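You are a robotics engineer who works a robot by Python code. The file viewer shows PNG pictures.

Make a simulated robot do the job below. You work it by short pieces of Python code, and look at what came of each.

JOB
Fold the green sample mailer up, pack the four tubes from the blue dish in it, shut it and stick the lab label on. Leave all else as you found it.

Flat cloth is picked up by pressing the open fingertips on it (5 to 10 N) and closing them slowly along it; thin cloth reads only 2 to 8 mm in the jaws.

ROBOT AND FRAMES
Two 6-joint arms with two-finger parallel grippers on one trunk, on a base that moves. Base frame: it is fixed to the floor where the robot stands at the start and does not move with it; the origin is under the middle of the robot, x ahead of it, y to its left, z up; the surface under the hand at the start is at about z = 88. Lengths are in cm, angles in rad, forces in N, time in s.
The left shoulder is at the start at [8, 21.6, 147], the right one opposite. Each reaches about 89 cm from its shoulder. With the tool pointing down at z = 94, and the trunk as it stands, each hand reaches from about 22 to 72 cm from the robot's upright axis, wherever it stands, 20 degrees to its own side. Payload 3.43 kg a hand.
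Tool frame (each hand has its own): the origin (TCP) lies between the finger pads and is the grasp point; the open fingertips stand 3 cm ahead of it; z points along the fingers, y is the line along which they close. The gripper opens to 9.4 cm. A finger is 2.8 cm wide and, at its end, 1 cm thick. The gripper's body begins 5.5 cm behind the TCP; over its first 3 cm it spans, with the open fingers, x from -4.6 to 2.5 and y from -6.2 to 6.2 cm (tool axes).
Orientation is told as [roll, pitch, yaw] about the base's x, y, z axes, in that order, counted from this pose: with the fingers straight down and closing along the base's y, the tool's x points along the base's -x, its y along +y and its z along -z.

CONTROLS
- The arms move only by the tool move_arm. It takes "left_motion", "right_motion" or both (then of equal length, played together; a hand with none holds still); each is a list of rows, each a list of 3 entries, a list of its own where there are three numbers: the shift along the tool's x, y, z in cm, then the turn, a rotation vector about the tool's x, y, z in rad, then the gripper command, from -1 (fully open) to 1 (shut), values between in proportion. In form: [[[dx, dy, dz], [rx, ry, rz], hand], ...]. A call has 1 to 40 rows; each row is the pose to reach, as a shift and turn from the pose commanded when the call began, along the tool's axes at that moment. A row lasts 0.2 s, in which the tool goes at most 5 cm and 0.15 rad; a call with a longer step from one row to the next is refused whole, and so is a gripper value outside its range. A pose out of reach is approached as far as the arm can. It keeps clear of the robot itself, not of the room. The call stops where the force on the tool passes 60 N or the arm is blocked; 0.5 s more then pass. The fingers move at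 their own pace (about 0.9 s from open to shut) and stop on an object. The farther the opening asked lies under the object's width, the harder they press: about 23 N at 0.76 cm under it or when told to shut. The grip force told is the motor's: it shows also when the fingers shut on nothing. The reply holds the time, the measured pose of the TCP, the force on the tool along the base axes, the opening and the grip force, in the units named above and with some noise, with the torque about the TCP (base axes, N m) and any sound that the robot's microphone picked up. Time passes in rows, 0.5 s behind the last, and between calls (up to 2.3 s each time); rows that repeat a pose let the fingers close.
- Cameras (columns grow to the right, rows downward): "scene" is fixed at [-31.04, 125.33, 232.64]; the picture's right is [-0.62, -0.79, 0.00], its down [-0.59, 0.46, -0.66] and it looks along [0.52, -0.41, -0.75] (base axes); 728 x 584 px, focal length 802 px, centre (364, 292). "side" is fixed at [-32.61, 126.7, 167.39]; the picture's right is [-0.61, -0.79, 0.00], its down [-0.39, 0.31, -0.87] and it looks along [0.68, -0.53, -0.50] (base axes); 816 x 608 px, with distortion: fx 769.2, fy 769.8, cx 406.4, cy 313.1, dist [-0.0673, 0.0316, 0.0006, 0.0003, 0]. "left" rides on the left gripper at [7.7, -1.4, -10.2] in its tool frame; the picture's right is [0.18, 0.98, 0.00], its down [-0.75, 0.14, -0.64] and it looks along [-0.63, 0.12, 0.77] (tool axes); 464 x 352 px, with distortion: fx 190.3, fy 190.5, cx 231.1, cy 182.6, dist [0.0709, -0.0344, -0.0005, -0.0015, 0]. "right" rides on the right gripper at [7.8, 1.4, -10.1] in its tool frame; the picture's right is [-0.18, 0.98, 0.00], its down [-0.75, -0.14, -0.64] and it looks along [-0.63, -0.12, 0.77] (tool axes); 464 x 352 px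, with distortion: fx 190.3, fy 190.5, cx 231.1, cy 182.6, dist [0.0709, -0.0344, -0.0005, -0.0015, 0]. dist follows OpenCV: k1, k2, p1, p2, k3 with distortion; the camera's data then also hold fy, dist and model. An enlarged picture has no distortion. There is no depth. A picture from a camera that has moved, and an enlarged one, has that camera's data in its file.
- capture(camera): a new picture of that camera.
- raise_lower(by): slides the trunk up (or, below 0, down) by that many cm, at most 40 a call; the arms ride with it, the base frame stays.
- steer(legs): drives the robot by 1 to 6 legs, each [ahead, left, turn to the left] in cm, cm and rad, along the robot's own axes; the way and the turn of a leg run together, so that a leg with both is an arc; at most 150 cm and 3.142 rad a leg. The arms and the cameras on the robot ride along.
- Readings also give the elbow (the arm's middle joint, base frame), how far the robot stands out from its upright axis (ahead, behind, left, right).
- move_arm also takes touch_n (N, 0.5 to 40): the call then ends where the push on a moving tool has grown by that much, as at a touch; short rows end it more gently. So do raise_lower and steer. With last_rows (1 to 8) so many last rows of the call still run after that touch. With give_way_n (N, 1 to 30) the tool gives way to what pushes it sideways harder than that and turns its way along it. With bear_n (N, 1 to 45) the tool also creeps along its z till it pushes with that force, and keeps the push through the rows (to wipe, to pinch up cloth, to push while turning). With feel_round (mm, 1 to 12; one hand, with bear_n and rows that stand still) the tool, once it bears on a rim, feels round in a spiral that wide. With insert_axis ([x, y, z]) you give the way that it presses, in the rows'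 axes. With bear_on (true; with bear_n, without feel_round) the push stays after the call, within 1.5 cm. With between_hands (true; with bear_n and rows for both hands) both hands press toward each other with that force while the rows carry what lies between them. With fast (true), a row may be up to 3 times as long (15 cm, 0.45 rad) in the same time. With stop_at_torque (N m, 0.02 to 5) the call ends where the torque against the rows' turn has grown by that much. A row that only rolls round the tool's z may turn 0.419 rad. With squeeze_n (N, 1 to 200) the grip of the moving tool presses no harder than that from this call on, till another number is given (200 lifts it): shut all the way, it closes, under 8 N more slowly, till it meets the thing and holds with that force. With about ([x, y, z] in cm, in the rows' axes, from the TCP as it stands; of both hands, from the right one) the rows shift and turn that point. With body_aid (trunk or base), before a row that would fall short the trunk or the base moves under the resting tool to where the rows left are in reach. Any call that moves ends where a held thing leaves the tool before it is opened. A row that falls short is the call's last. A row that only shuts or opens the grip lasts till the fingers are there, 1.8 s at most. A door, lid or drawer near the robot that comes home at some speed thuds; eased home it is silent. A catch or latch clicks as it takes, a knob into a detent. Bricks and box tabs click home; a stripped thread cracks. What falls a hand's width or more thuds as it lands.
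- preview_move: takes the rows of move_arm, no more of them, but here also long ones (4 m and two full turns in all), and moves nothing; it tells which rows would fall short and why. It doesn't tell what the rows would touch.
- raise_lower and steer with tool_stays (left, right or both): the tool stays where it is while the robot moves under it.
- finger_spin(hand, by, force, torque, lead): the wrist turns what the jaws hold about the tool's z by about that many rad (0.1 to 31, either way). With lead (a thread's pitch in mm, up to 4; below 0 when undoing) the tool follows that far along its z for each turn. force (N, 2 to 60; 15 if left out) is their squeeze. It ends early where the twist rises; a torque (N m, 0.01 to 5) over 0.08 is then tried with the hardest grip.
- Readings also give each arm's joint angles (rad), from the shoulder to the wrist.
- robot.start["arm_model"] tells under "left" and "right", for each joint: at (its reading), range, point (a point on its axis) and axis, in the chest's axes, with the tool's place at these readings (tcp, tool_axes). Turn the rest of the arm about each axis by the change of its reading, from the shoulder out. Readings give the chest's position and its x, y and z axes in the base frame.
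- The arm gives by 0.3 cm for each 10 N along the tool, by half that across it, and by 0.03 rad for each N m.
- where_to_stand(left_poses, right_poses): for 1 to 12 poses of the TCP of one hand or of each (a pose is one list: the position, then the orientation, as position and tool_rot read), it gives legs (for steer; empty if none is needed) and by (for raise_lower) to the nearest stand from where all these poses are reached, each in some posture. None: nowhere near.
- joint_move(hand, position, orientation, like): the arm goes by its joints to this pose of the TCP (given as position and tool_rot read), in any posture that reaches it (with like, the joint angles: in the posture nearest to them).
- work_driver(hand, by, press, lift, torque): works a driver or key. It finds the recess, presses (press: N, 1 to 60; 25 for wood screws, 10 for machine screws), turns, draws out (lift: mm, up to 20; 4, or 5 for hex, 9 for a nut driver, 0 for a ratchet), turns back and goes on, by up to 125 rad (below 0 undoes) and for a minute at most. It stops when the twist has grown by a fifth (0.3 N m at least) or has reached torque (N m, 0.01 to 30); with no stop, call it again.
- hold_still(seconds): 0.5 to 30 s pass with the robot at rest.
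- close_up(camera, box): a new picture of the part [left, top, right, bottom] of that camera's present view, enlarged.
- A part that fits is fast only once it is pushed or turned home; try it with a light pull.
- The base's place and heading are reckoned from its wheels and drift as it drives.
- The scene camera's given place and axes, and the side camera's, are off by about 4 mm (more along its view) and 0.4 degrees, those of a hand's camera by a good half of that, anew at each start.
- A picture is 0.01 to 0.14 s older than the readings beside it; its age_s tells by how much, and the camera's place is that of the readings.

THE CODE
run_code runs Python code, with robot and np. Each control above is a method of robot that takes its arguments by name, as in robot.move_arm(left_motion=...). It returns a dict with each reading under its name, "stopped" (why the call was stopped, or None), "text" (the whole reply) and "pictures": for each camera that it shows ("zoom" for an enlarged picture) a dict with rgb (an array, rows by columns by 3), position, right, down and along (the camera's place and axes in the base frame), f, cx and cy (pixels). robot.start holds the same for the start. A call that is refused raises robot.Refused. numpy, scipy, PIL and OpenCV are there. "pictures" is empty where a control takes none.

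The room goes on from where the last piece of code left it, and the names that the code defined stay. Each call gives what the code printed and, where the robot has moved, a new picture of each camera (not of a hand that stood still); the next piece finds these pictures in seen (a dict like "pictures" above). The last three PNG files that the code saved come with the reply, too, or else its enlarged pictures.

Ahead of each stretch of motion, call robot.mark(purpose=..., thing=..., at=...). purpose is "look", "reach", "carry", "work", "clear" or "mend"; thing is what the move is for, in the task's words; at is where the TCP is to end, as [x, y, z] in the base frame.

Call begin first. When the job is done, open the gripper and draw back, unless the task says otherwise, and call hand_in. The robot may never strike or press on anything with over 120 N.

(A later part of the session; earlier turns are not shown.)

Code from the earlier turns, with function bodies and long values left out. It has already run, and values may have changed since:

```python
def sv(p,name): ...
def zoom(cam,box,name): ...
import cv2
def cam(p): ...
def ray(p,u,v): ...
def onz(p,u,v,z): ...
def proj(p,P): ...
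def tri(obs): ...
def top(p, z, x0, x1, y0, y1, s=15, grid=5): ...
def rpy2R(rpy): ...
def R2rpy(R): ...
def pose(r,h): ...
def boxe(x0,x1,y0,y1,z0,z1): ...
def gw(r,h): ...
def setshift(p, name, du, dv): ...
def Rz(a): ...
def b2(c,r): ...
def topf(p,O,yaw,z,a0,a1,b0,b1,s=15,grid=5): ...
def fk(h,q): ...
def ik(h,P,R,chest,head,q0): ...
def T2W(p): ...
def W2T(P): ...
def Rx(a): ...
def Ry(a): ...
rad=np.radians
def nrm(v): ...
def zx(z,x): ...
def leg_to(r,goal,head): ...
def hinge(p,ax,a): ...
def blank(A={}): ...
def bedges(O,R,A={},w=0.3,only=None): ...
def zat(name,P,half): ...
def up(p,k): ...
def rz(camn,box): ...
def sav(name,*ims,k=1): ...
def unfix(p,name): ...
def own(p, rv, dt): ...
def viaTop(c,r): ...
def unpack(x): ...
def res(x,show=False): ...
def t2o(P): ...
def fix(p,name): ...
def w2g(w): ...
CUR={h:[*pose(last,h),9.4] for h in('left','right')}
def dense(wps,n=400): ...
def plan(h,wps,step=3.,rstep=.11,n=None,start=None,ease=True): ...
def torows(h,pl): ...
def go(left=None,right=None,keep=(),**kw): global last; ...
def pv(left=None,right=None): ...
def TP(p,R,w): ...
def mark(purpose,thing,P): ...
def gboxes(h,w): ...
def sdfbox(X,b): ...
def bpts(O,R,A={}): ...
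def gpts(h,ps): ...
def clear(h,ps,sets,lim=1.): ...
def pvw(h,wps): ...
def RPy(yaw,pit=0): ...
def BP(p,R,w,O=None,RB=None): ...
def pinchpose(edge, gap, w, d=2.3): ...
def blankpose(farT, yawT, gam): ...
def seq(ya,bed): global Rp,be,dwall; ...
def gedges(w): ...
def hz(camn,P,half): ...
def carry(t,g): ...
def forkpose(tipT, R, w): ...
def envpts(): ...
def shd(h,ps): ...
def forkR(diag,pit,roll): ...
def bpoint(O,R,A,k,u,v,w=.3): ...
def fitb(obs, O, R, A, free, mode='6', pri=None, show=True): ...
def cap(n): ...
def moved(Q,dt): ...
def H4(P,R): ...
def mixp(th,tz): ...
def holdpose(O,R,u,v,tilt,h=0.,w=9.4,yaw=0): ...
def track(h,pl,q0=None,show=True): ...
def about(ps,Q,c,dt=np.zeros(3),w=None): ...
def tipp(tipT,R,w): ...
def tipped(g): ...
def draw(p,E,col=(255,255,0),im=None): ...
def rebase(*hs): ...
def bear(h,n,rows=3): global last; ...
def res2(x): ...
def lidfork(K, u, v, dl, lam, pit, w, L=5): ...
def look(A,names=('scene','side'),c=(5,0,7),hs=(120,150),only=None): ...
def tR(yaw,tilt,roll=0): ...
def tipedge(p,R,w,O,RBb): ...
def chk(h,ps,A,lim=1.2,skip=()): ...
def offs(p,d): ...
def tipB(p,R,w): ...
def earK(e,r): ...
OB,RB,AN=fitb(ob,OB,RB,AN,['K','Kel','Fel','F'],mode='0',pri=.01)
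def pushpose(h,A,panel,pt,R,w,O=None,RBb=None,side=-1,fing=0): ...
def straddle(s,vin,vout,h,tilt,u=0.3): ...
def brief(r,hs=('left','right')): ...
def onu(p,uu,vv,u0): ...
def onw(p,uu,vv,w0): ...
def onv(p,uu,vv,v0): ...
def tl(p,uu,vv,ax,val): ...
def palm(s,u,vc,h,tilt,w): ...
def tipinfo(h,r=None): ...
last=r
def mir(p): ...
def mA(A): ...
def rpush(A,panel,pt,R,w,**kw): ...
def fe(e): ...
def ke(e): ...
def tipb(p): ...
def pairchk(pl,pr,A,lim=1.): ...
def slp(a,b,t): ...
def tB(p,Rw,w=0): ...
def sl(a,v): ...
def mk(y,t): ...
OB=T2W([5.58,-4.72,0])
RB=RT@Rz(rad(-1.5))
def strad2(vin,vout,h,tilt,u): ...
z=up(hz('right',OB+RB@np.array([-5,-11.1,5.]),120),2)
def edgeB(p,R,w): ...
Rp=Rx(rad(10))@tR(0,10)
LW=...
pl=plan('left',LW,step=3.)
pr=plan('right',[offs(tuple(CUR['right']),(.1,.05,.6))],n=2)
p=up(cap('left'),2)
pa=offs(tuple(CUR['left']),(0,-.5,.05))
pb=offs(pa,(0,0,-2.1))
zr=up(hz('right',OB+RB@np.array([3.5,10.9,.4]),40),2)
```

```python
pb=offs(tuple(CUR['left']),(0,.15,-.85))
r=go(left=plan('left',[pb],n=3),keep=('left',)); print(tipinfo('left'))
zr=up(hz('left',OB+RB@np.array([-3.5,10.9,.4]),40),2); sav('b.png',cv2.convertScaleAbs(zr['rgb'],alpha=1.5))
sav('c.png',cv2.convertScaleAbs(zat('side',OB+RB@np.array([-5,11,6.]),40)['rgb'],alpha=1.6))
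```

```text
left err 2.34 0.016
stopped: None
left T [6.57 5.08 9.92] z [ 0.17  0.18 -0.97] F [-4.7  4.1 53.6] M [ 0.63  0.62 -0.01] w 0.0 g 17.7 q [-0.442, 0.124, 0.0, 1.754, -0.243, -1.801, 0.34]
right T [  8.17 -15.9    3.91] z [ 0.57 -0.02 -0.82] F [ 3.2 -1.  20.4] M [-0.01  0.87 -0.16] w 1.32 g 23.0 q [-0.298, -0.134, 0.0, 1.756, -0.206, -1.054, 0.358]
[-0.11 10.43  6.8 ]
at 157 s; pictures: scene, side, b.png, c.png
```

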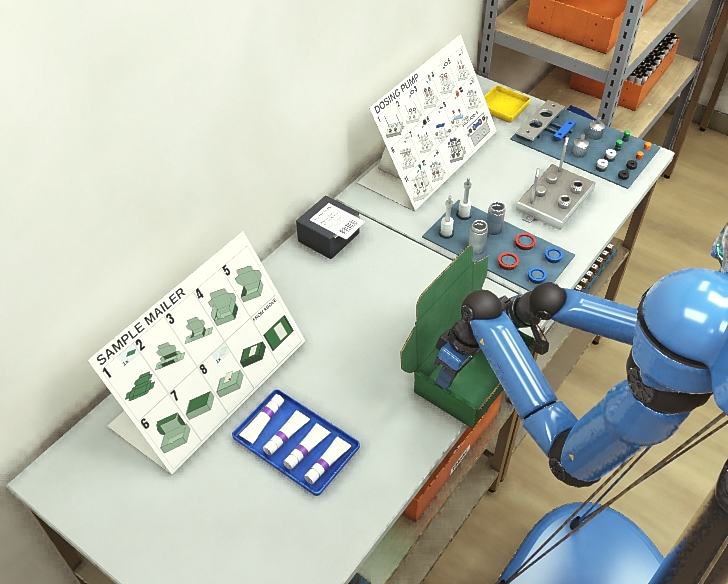

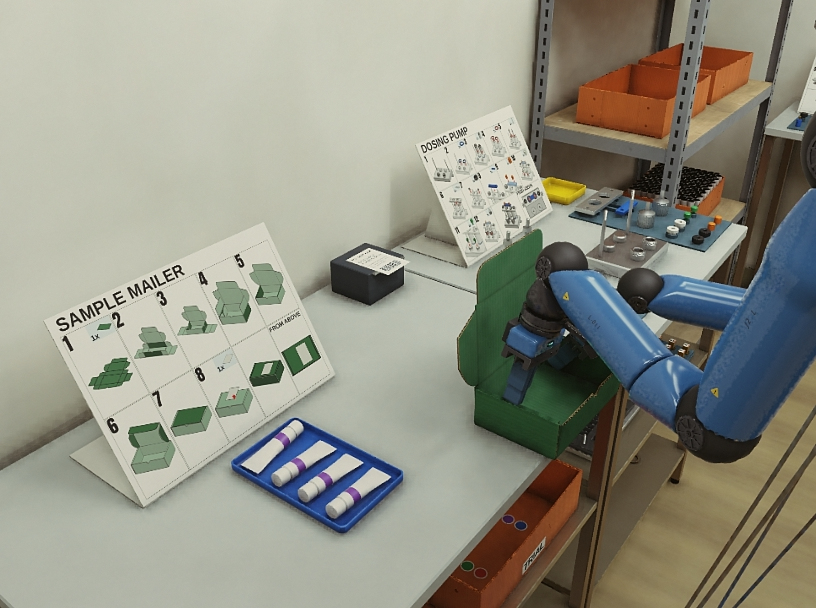

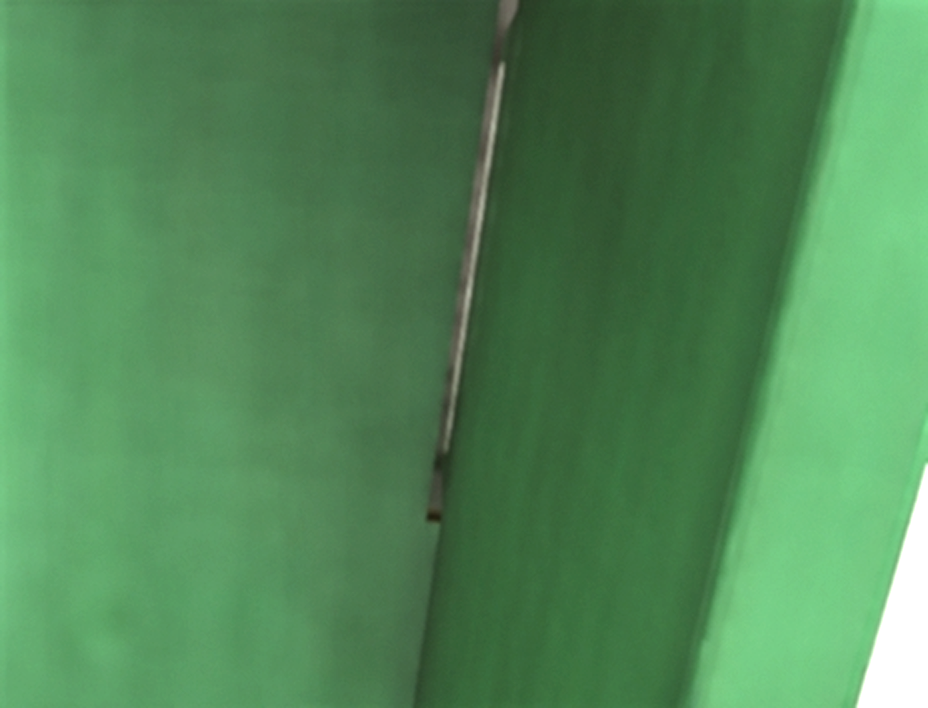

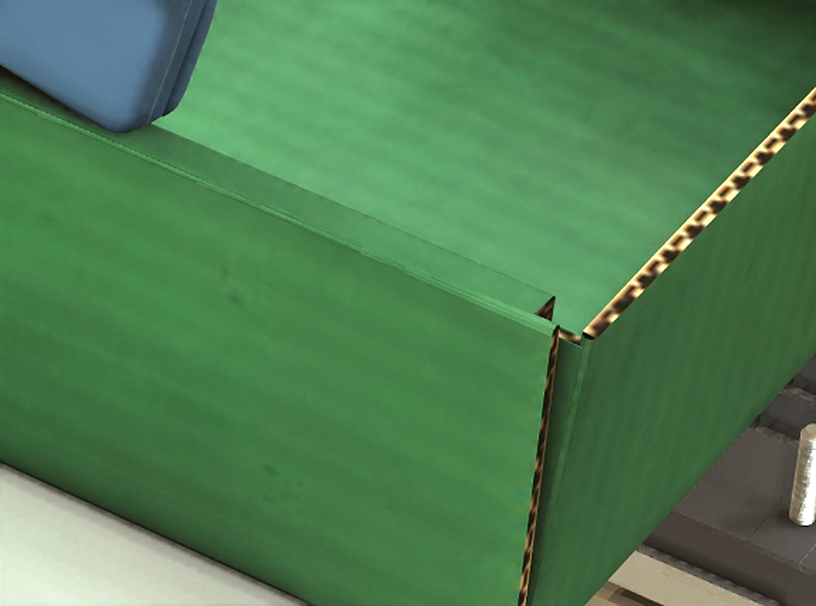

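```python
c=robot.capture(camera='left'); print(c['text']); print(c.keys())
a=up(hz('left',OB+RB@np.array([-3.9,10.8,.3]),24),2); b=up(hz('left',OB+RB@np.array([3.9,-10.8,.3]),24),2)
print((RB.T@(np.array(a['position'])-OB)).round(2))
sav('a.png',cv2.convertScaleAbs(a['rgb'],alpha=2.0)); sav('b.png',cv2.convertScaleAbs(b['rgb'],alpha=2.5))
sav('c.png',cv2.convertScaleAbs(zat('side',OB+RB@np.array([3,-10.8,.5]),34)['rgb'],alpha=3))
```

```text
taken
dict_keys(['stopped', 'text', 'taken', 'pictures'])
[-8.49  7.07 18.4 ]
at 157 s; pictures: a.png, b.png, c.png
```

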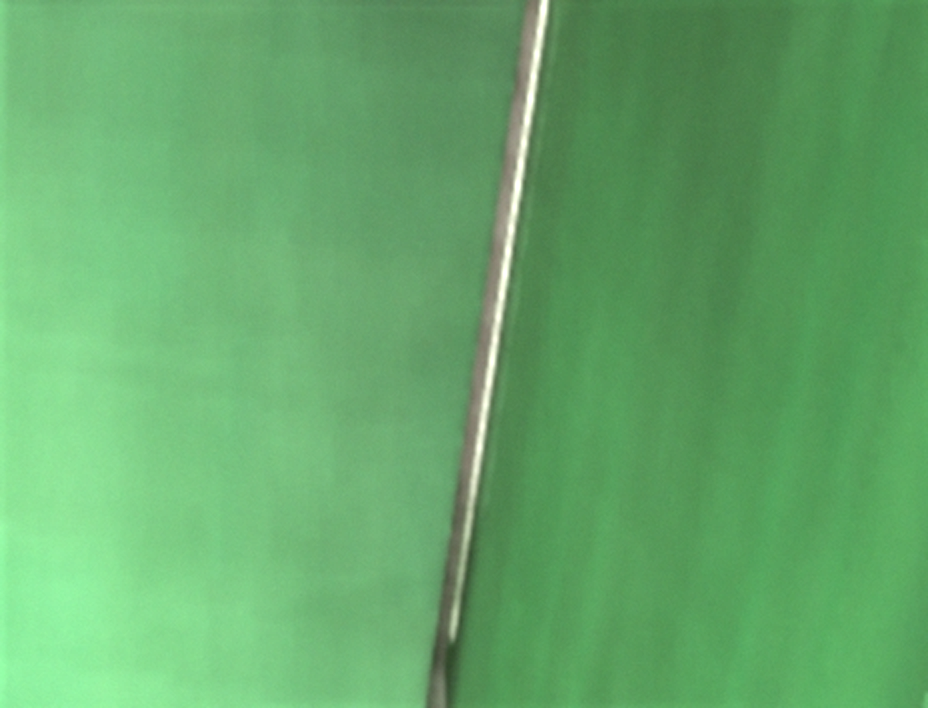

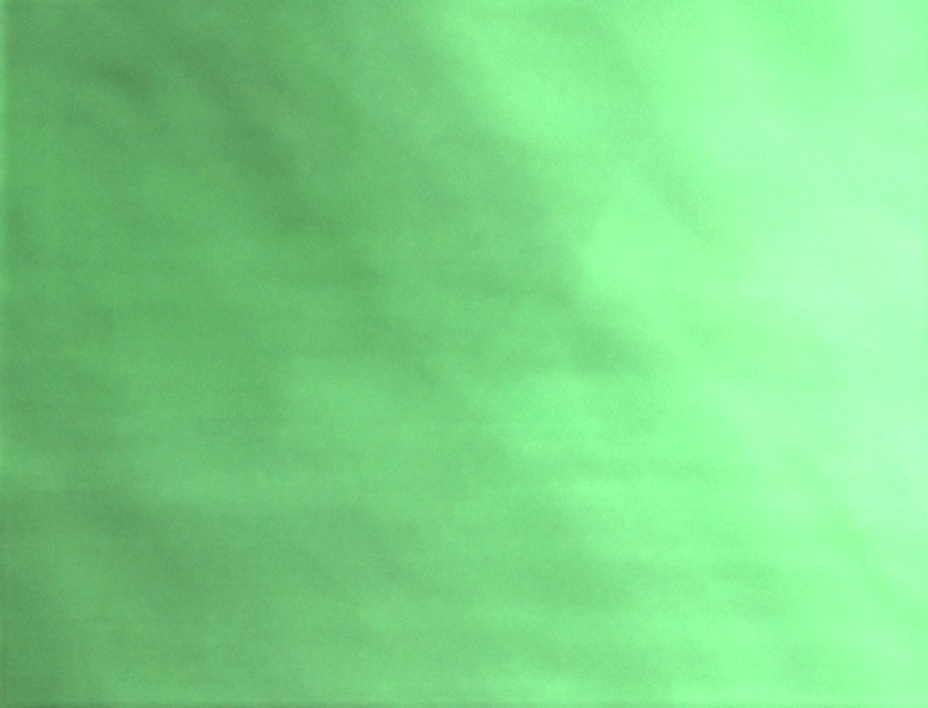

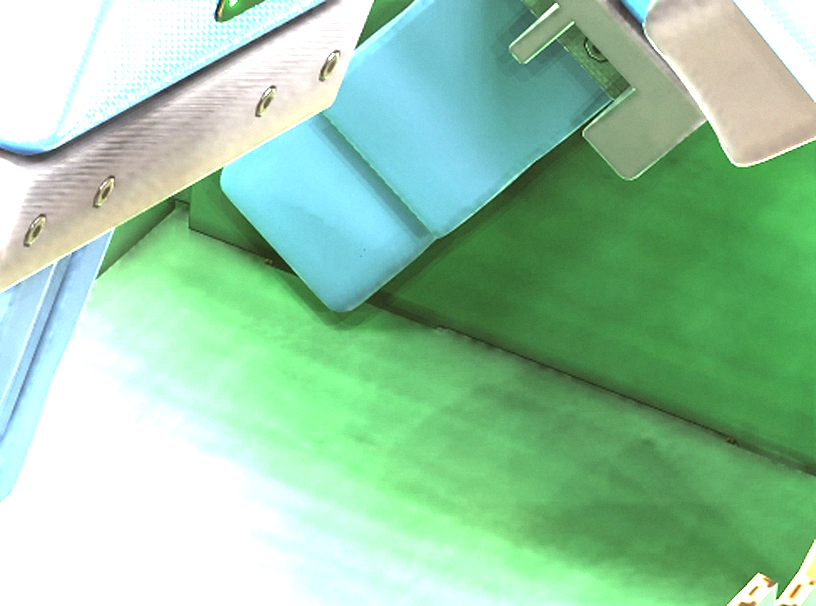

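```python
for nm,px in dict(in_top_inner=(331,487),S_under_in=(297,460),S_under_out=(132,492),S_top_in=(300,522),S_top_out=(110,558)).items():
    print(nm,np.round(onu(z,*px,-7.12),2))
z2=up(hz('right',OB+RB@np.array([-7,-11.3,6.5]),110),2); sav('a.png',cv2.convertScaleAbs(z2['rgb'],alpha=1.8))
z3=up(hz('left',OB+RB@np.array([-7,11.3,7]),30),2); sav('b.png',cv2.convertScaleAbs(z3['rgb'],alpha=1.8))
z4=zat('scene',OB+RB@np.array([-7,11.2,7]),14); sav('c.png',cv2.convertScaleAbs(z4['rgb'],alpha=1.8))
```

```text
in_top_inner [ -7.12 -10.8    7.03]
S_under_in [ -7.12 -10.91   6.93]
S_under_out [ -7.12 -11.45   6.94]
S_top_in [ -7.12 -10.9    7.13]
S_top_out [ -7.12 -11.5    7.15]
at 157 s; pictures: a.png, b.png, c.png
```

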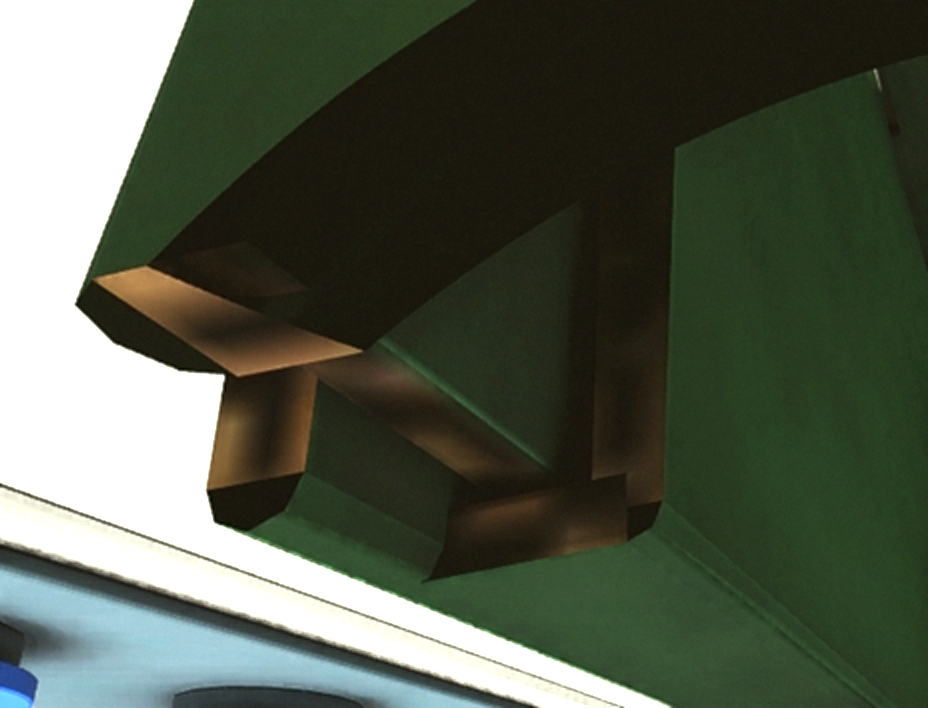

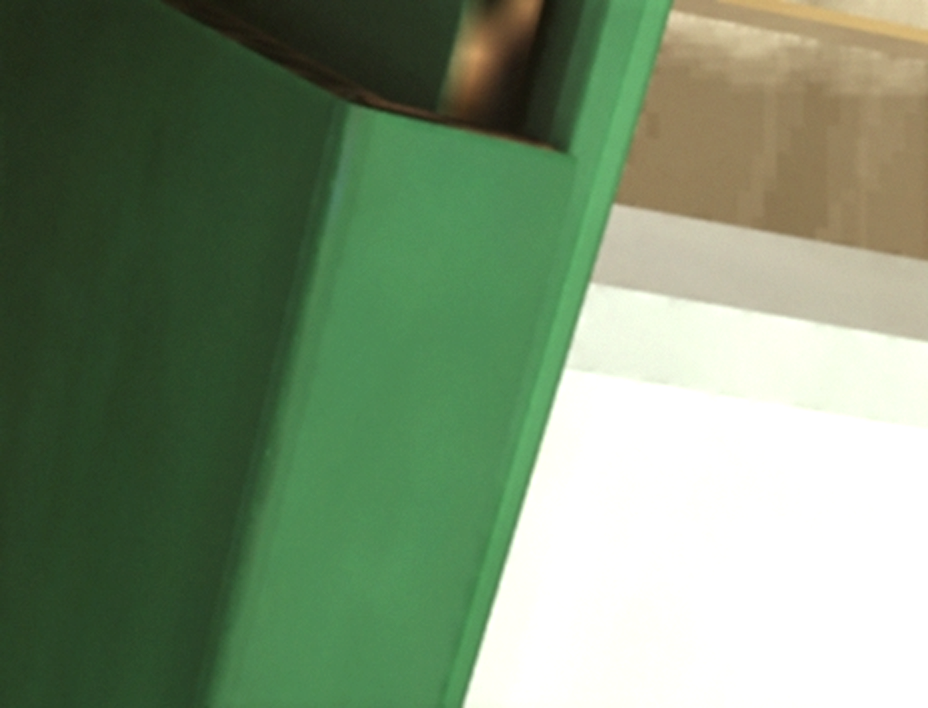

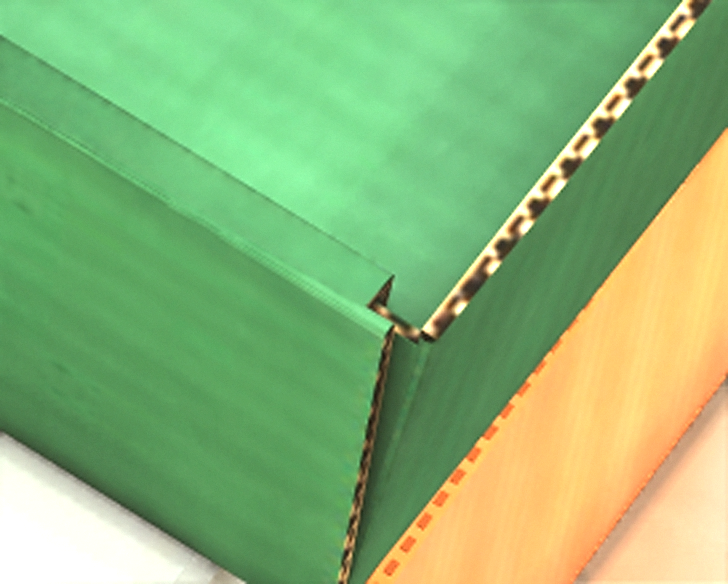

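```python
AN.update(Ir=180,Or=90,Ker=90,Fer=90)
ZC=CUR['left']; print('cmd-meas',(RB.T@(ZC[0]-pose(last,'left')[0])).round(2))
def fl(e,Ld,s=4.9,r=4.1,side='l'):
    A={**AN,'L':Ld,'Dl':e}
    p=pushpose('left',A,'Dl',(14.36+s,10.5+r),forkR(-10+e*.2,32+e*.02,0),0)
    return p,A
FS=[(4,0,4.9,4.0),(18,6,4.9,4.0),(45,5,5.1,4.1),(70,2,5.4,4.2),(95,0,5.6,4.2),(118,-2,5.7,4.2),(138,-4,5.7,4.2)]
WF=[]
for e,Ld,s,r_ in FS:
    p,A=fl(e,Ld,s,r_); WF.append(p); print(e,tipb(p),chk('left',p,A,1.3),round(shd('left',p),1))
Ra=CUR['left'][1]; Rk=WF[0][1]
TL=[tB((1.5,11.3,8.8),slp(Ra,Rk,.08)),tB((3.5,16,10.6),slp(Ra,Rk,.4)),tB((8,19.6,11.3),slp(Ra,Rk,.75)),tB((11.6,18,11.5),slp(Ra,Rk,.97)),offs(WF[0],(1.,0,0))]
pl=plan('left',TL,step=3.4,rstep=.125); p2=plan('left',WF,step=1.8,start=TL[-1])
for p in pl: print(tipb(p),chk('left',p,AN,1.2))
print(robot.preview_move(left_motion=torows('left',pl+p2))['text'])
```

```text
cmd-meas [ 0.13  0.53 -2.28]
4 [ 9.8 14.6 11.4] ['Dl/tipM:0.1'] 63.0
18 [ 8.3 14.6 11.3] ['Dl/tipM:0.1'] 61.0
45 [ 6.6 14.  11.4] ['Dl/tipM:0.1'] 58.0
70 [ 5.7 12.7 11.8] ['Dl/tipM:0.1'] 55.3
95 [ 4.7 11.  12.2] ['Dl/tipM:0.0'] 52.6
118 [ 3.7  9.  12.4] ['Dl/tipM:0.1'] 50.2
138 [ 4.6  7.6 12.4] ['Dl/tipM:0.1'] 49.6
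[ 1.3 10.9  6.3] ['Kel/tipP:-0.1', 'Fel/tipP:0.8', 'Ol/tipP:-0.4', 'Sl/tipP:-0.4', 'Il/tipP:-0.3']
[ 1.5 11.4  9. ] []
[ 2.1 12.8  9.8] []
[ 2.7 14.3 10.3] []
[ 3.4 15.8 10.6] []
[ 4.3 17.3 10.7] []
[ 5.6 18.7 10.9] []
[ 7.1 19.6 11.1] []
[ 8.3 19.4 11.4] []
[10.  18.7 11.5] []
[11.6 18.  11.5] []
[11.1 15.7 11.4] []
[10.8 14.6 11.4] ['Dl/tipM:1.0']
every row is in reach
at 157 s; pictures: scene, side
```

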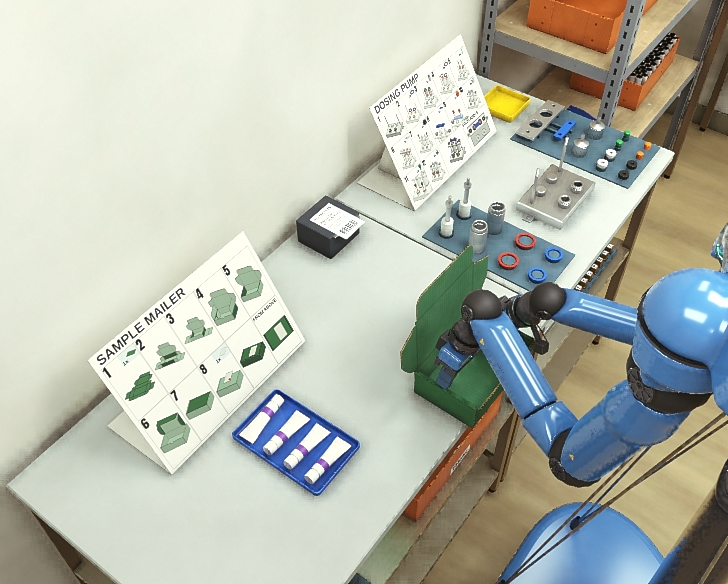

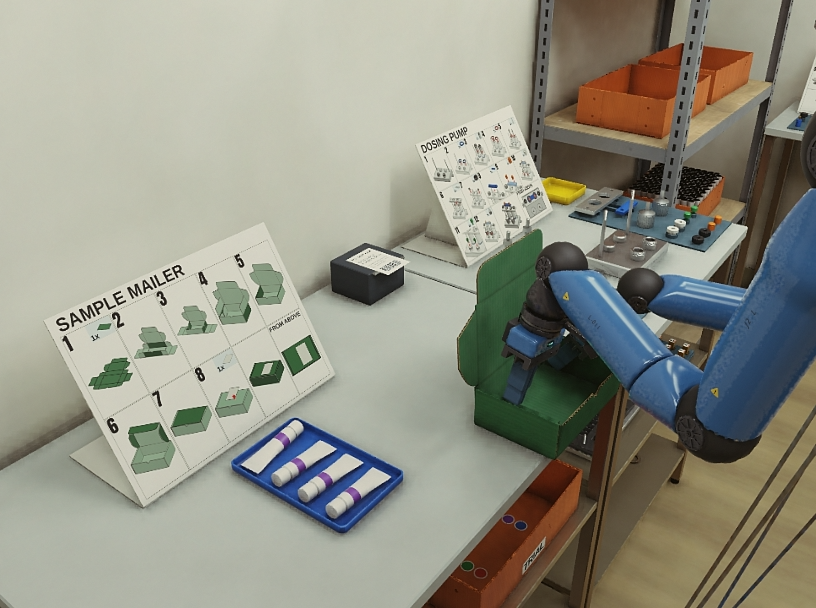

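```python
def fl(e,Kd,Ld,s,r):
    A={**AN,'K':Kd,'L':Ld,'Dl':e,'Dr':e}
    return pushpose('left',A,'Dl',(14.36+s,10.5+r),forkR(-10+e*.2,32+e*.02,0),0),A
FS=[(4,85,0,4.9,4.0),(16,90,5,4.9,4.0),(45,90.5,5,5.2,4.1),(72,90,2,5.7,4.2),(100,87,0,6.2,4.2)]
WF=[fl(*a)[0] for a in FS]
for a,p in zip(FS,WF): print(a,tipb(p))
mark('reach',"lid's left flap of the mailer",TL[-1][0])
r=go(left=plan('left',TL,step=3.4,rstep=.125)); rebase('left'); print(tipb(CUR['left']))
mark('work',"lid's left flap of the mailer",WF[-1][0])
r=go(left=plan('left',WF,step=1.8)); print(tipb(pose(r,'left')+(0,)))
A=fl(*FS[-1])[1]; V=look(A,c=(5,3,13),hs=(100,130))
p=up(cap('left'),2); sav('a.png',draw(p,bedges(OB,RB,A,w=.15),(255,0,0)))
```

```text
(4, 85, 0, 4.9, 4.0) [ 9.8 14.6 11.4]
(16, 90, 5, 4.9, 4.0) [ 7.5 14.5 11.4]
(45, 90.5, 5, 5.2, 4.1) [ 5.5 14.  11.2]
(72, 90, 2, 5.7, 4.2) [ 4.6 12.6 11.8]
(100, 87, 0, 6.2, 4.2) [ 3.9 10.5 12.7]
left err 0.22 0.004
stopped: None
left T [17.28 11.94 13.06] z [-0.16 -0.83 -0.53] F [-0.1 -0.5 -0.9] M [-0.01  0.01  0.02] w 0.0 g 17.6 q [0.201, 0.548, 0.0, 0.944, 0.958, -1.843, -0.271]
right T [  8.18 -15.9    3.91] z [ 0.57 -0.02 -0.82] F [-3.6 -2.1 27.8] M [0.12 1.81 0.02] w 1.32 g 22.9 q [-0.302, -0.143, 0.0, 1.77, -0.209, -1.056, 0.36]
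[10.8 14.4 11.5]
left err 0.23 0.007
stopped: None
left T [ 9.23  8.24 14.21] z [ 0.13 -0.82 -0.56] F [ 2.   2.9 -0.5] M [0.04 0.01 0.03] w 0.0 g 18.5 q [0.168, 0.094, 0.0, 1.665, 0.983, -1.674, 0.157]
right T [  8.27 -16.     3.92] z [ 0.57 -0.01 -0.82] F [-2.9 -2.1 26.1] M [0.3  1.36 0.4 ] w 1.32 g 23.4 q [-0.293, -0.145, 0.0, 1.772, -0.187, -1.049, 0.333]
[ 3.8 10.6 12.5]
at 162 s; pictures: scene, left, side, b.png, c.png, a.png
```

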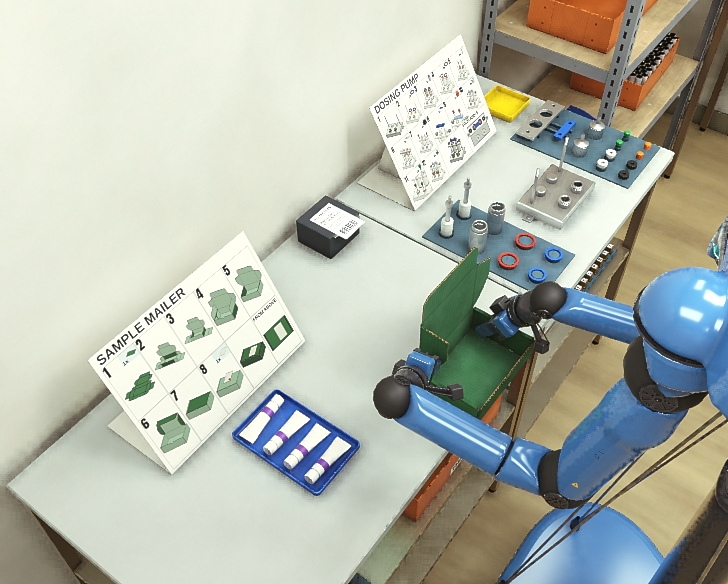

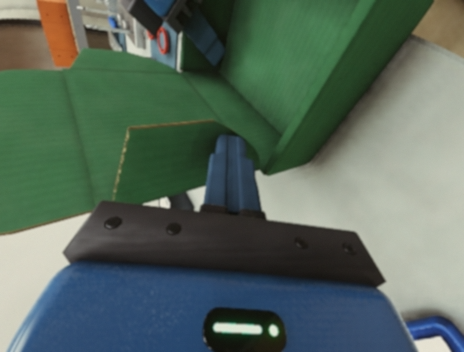

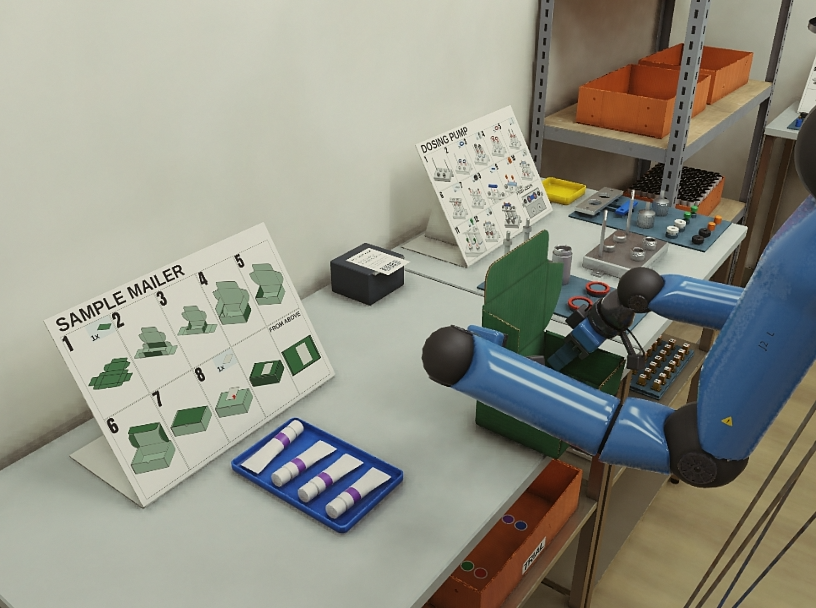

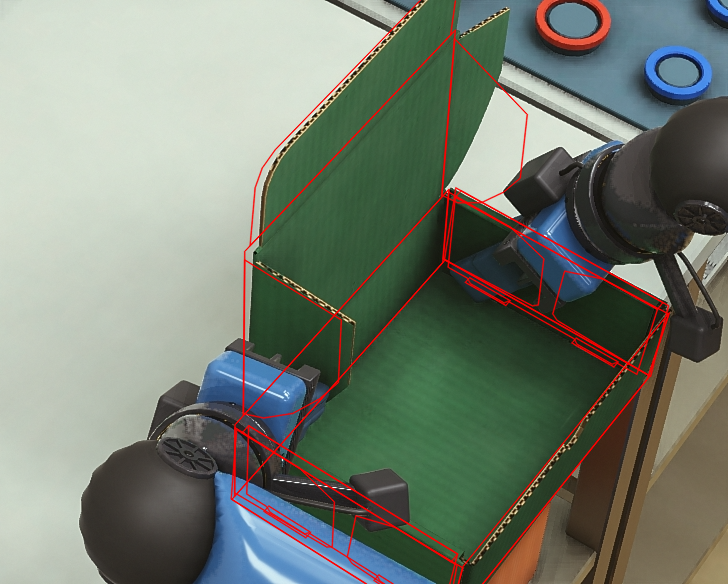

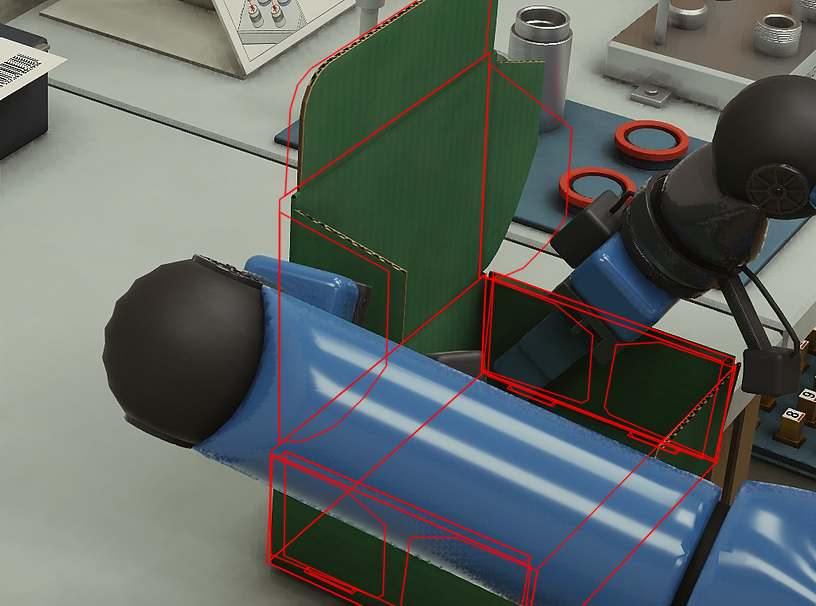

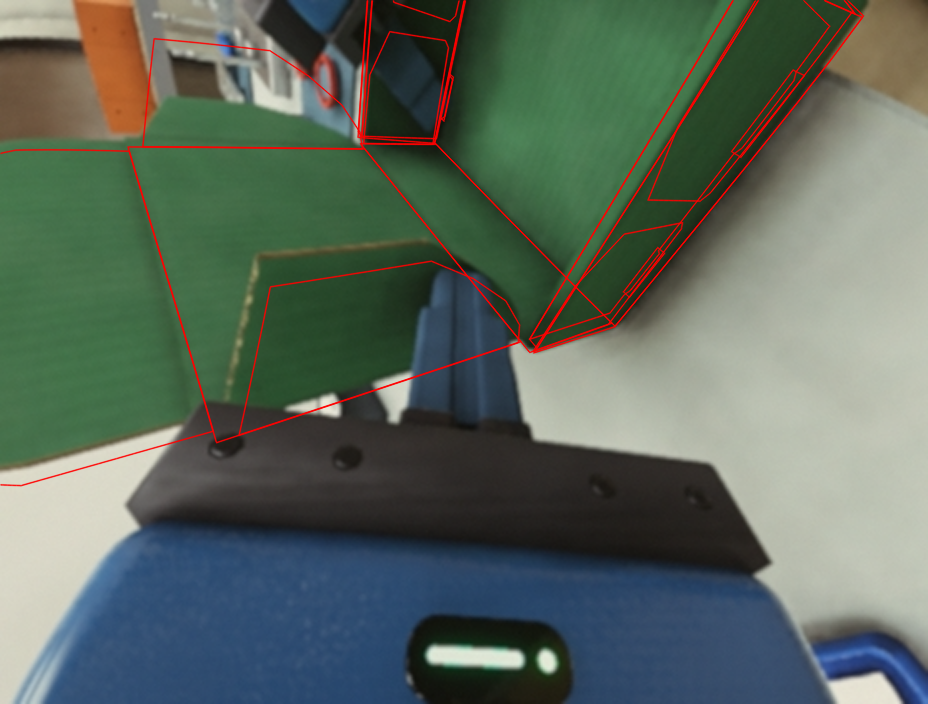

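```python
Vs,Vd=V['scene'],V['side']
obs=[(Vs,'Dl',(26.06,16.3,.15),(354,322)),(Vs,'L',(28.8,10.5,.15),(254,253)),(Vs,'Dr',(26.06,-16.3,.15),(508,10)),(Vs,'Ol',(-7.5,18.6,.1),(458,560)),(Vs,'Or',(-7.5,-18.6,.15),(668,305)),(Vs,'K',(14.36,-11.32,.15),(447,192)),
(Vd,'Dl',(26.06,16.3,.15),(405,271)),(Vd,'L',(28.8,10.5,.15),(294,198)),(Vd,'Dr',(26.06,-16.3,.15),(543,63)),(Vd,'Ol',(7.5,11.6,0),(270,565)),(Vd,'Or',(-7.5,-18.6,.15),(736,357)),
(p,'Dl',(26.06,16.3,.15),(257,257)),(p,'Dl',(20.64,16.3,.15),(425,240)),(p,'Ol',(7.5,11.6,0),(618,321)),(p,'Ol',(-7.5,11.6,0),(868,8))]
A0={**A,'Dr':4}
O3,R3,A3=fitb(obs,OB,RB,A0,['K','L','Dl'],'3',pri=.02)
```

```text
res [0.25 0.2  0.29 0.39 0.21 0.21 0.11 0.32 0.15 0.05 0.15 0.28 0.08 0.26
 0.16]
O [ 5.5  -4.83  0.  ] rpy [ 0.   0.  -0.5] {'K': 88.5, 'L': -0.7, 'F': 87.5, 'Dl': 105.5, 'Dr': 4.0, 'T': 3.0, 'Kel': 90.0, 'Ker': 90.0, 'Fel': 90.0, 'Ol': 90.0, 'Il': 180.0, 'Fer': 90.0, 'Or': 90.0, 'Ir': 180.0}
at 162 s; pictures: none, as the robot has not moved
```

```python
OB,RB=O3,R3; AN.update(K=88.5,Dl=105)
FS2=[(120,87.5,-1.5,6.4,4.2),(135,86.5,-2.5,6.4,4.2)]
WF2=[fl(*a)[0] for a in FS2]; print([tipb(q) for q in WF2],chk('left',WF2[-1],{**fl(*FS2[-1])[1],'Dr':4},1.3))
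mark('work',"lid's left flap of the mailer",WF2[-1][0])
r=go(left=plan('left',WF2,step=1.6)); print(tipb(pose(r,'left')+(0,)))
A={**fl(*FS2[-1])[1],'Dr':4}; V=look(A,c=(5,3,13),hs=(100,130))
p=up(cap('left'),2); sav('a.png',draw(p,bedges(OB,RB,A,w=.15),(255,0,0)))
```

```text
[array([ 3.2,  8.8, 12.9]), array([ 4. ,  7.8, 13. ])] ['Dl/tipM:0.1']
left err 0.12 0.004
stopped: None
left T [ 8.8   5.36 14.69] z [ 0.24 -0.79 -0.57] F [-0.1  3.9 -0.7] M [0.01 0.02 0.09] w 0.0 g 18.2 q [0.084, 0.01, 0.0, 1.782, 0.932, -1.518, 0.311]
right T [  8.27 -16.05   3.92] z [ 0.57 -0.01 -0.82] F [-2.8 -3.6 26.1] M [0.29 1.46 0.17] w 1.32 g 23.2 q [-0.293, -0.145, 0.0, 1.77, -0.192, -1.051, 0.342]
[ 3.9  7.9 13. ]
at 163 s; pictures: scene, left, side, b.png, c.png, a.png
```

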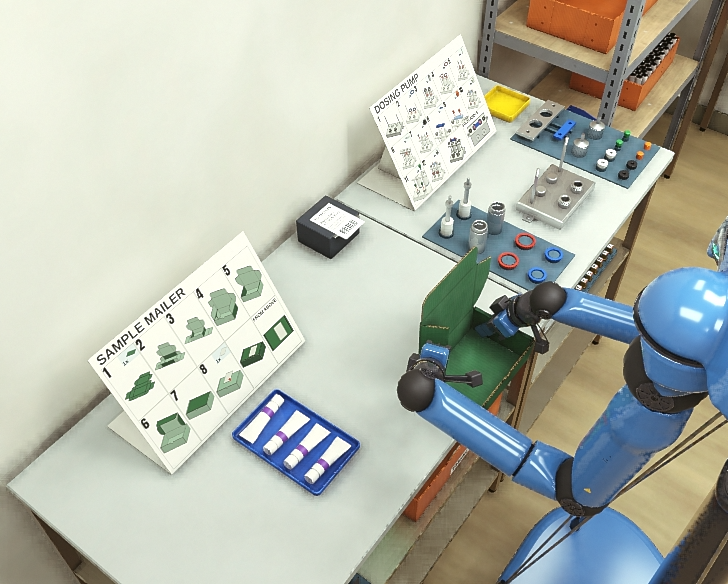

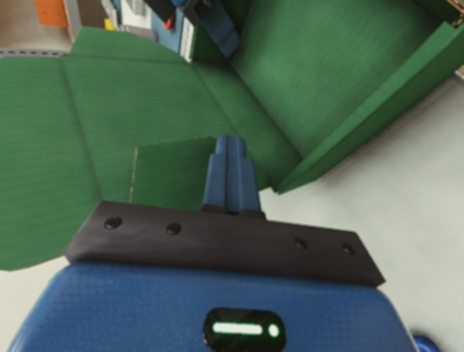

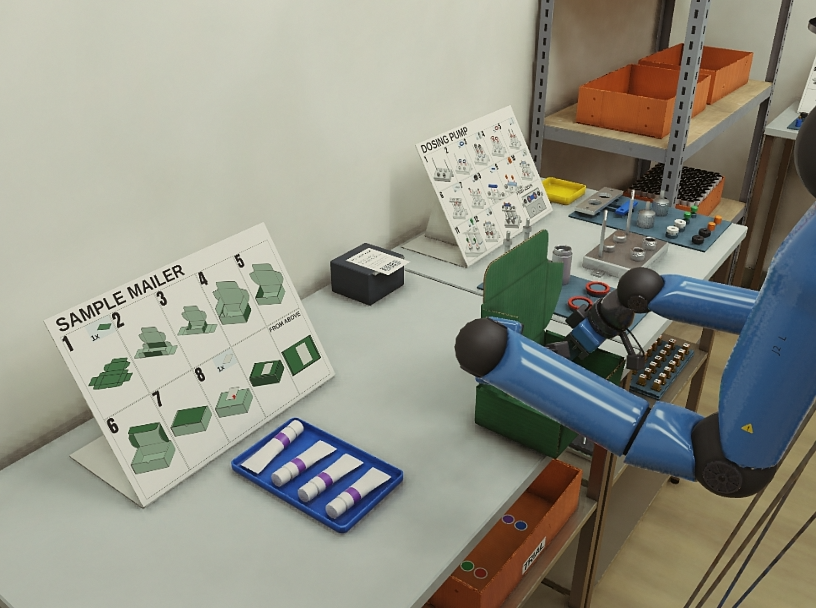

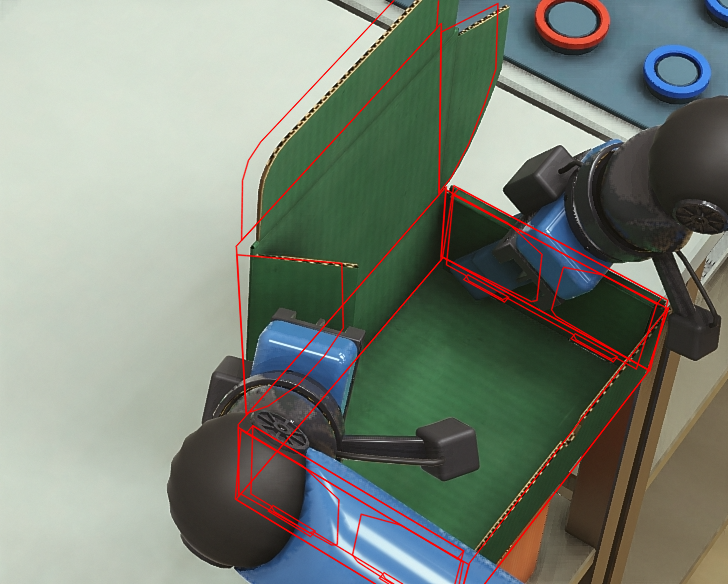

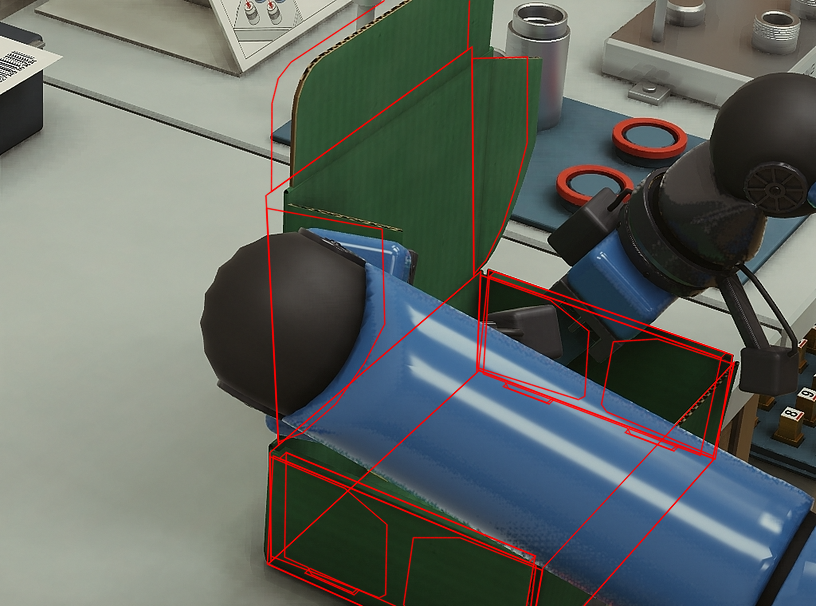

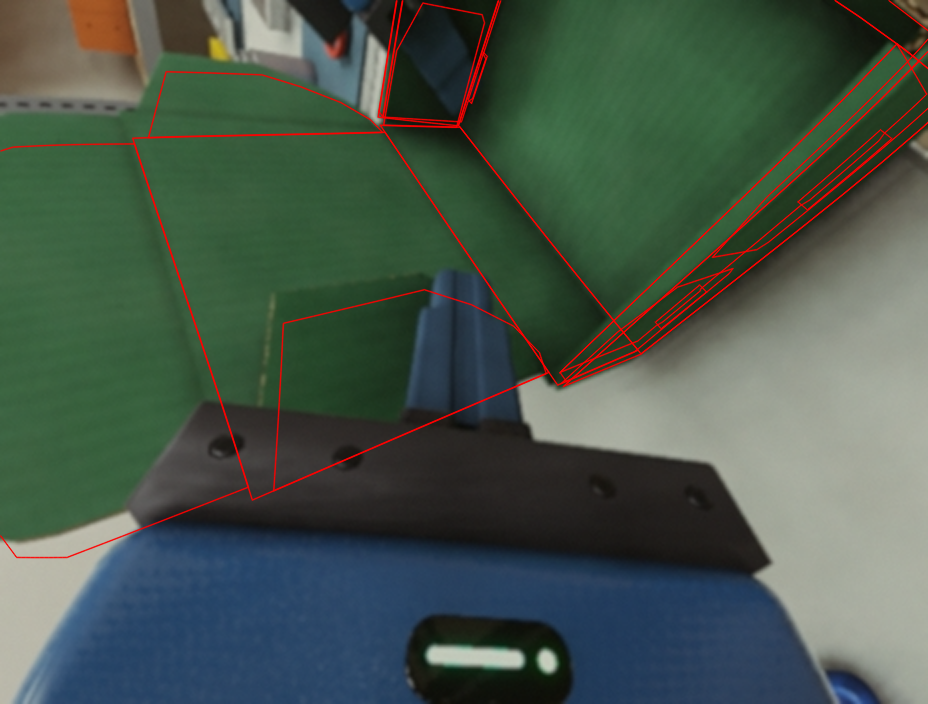

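```python
Vs,Vd=V['scene'],V['side']
obs=[(Vs,'Dl',(26.06,16.3,.15),(357,266)),(Vs,'L',(28.8,10.5,.15),(252,246)),(Vs,'Dr',(26.06,-16.3,.15),(508,7)),(Vs,'Or',(-7.5,-18.6,.15),(668,303)),(Vs,'K',(14.36,-11.32,.15),(447,189)),
(Vd,'Dl',(26.06,16.3,.15),(403,231)),(Vd,'L',(28.8,10.5,.15),(287,191)),(Vd,'Dr',(26.06,-16.3,.15),(542,59)),(Vd,'Ol',(7.5,11.6,0),(266,560)),(Vd,'Or',(-7.5,-18.6,.15),(736,356)),
(p,'Dl',(26.06,16.3,.15),(273,294)),(p,'Dl',(20.64,16.3,.15),(422,273))]
O3,R3,A3=fitb(obs,OB,RB,A,['K','L','Dl'],'3',pri=.02)
print(robot.start['stands out'])
Ts=up(zat('scene',T2W([26.5,31,1]),70),1.5); sav('a.png',Ts)
Td=up(zat('side',T2W([26.5,31,1]),95),1.5); sav('b.png',Td)
Ls=zat('scene',T2W([57,-20,5]),45); Ld=zat('side',T2W([57,-20,5]),50)
sav('c.png',np.hstack([Ls['rgb'],Ld['rgb'][:584]]))
```

```text
res [0.08 0.2  0.28 0.37 0.41 0.27 0.33 0.08 0.14 0.21 0.41 0.14]
O [ 5.49 -5.1   0.  ] rpy [ 0.   0.  -0.6] {'K': 89.0, 'L': -2.5, 'F': 87.5, 'Dl': 137.1, 'Dr': 4.0, 'T': 3.0, 'Kel': 90.0, 'Ker': 90.0, 'Fel': 90.0, 'Ol': 90.0, 'Il': 180.0, 'Fer': 90.0, 'Or': 90.0, 'Ir': 180.0}
[58.3, 33.2, 51.1, 31.1]
at 163 s; pictures: a.png, b.png, c.png
```

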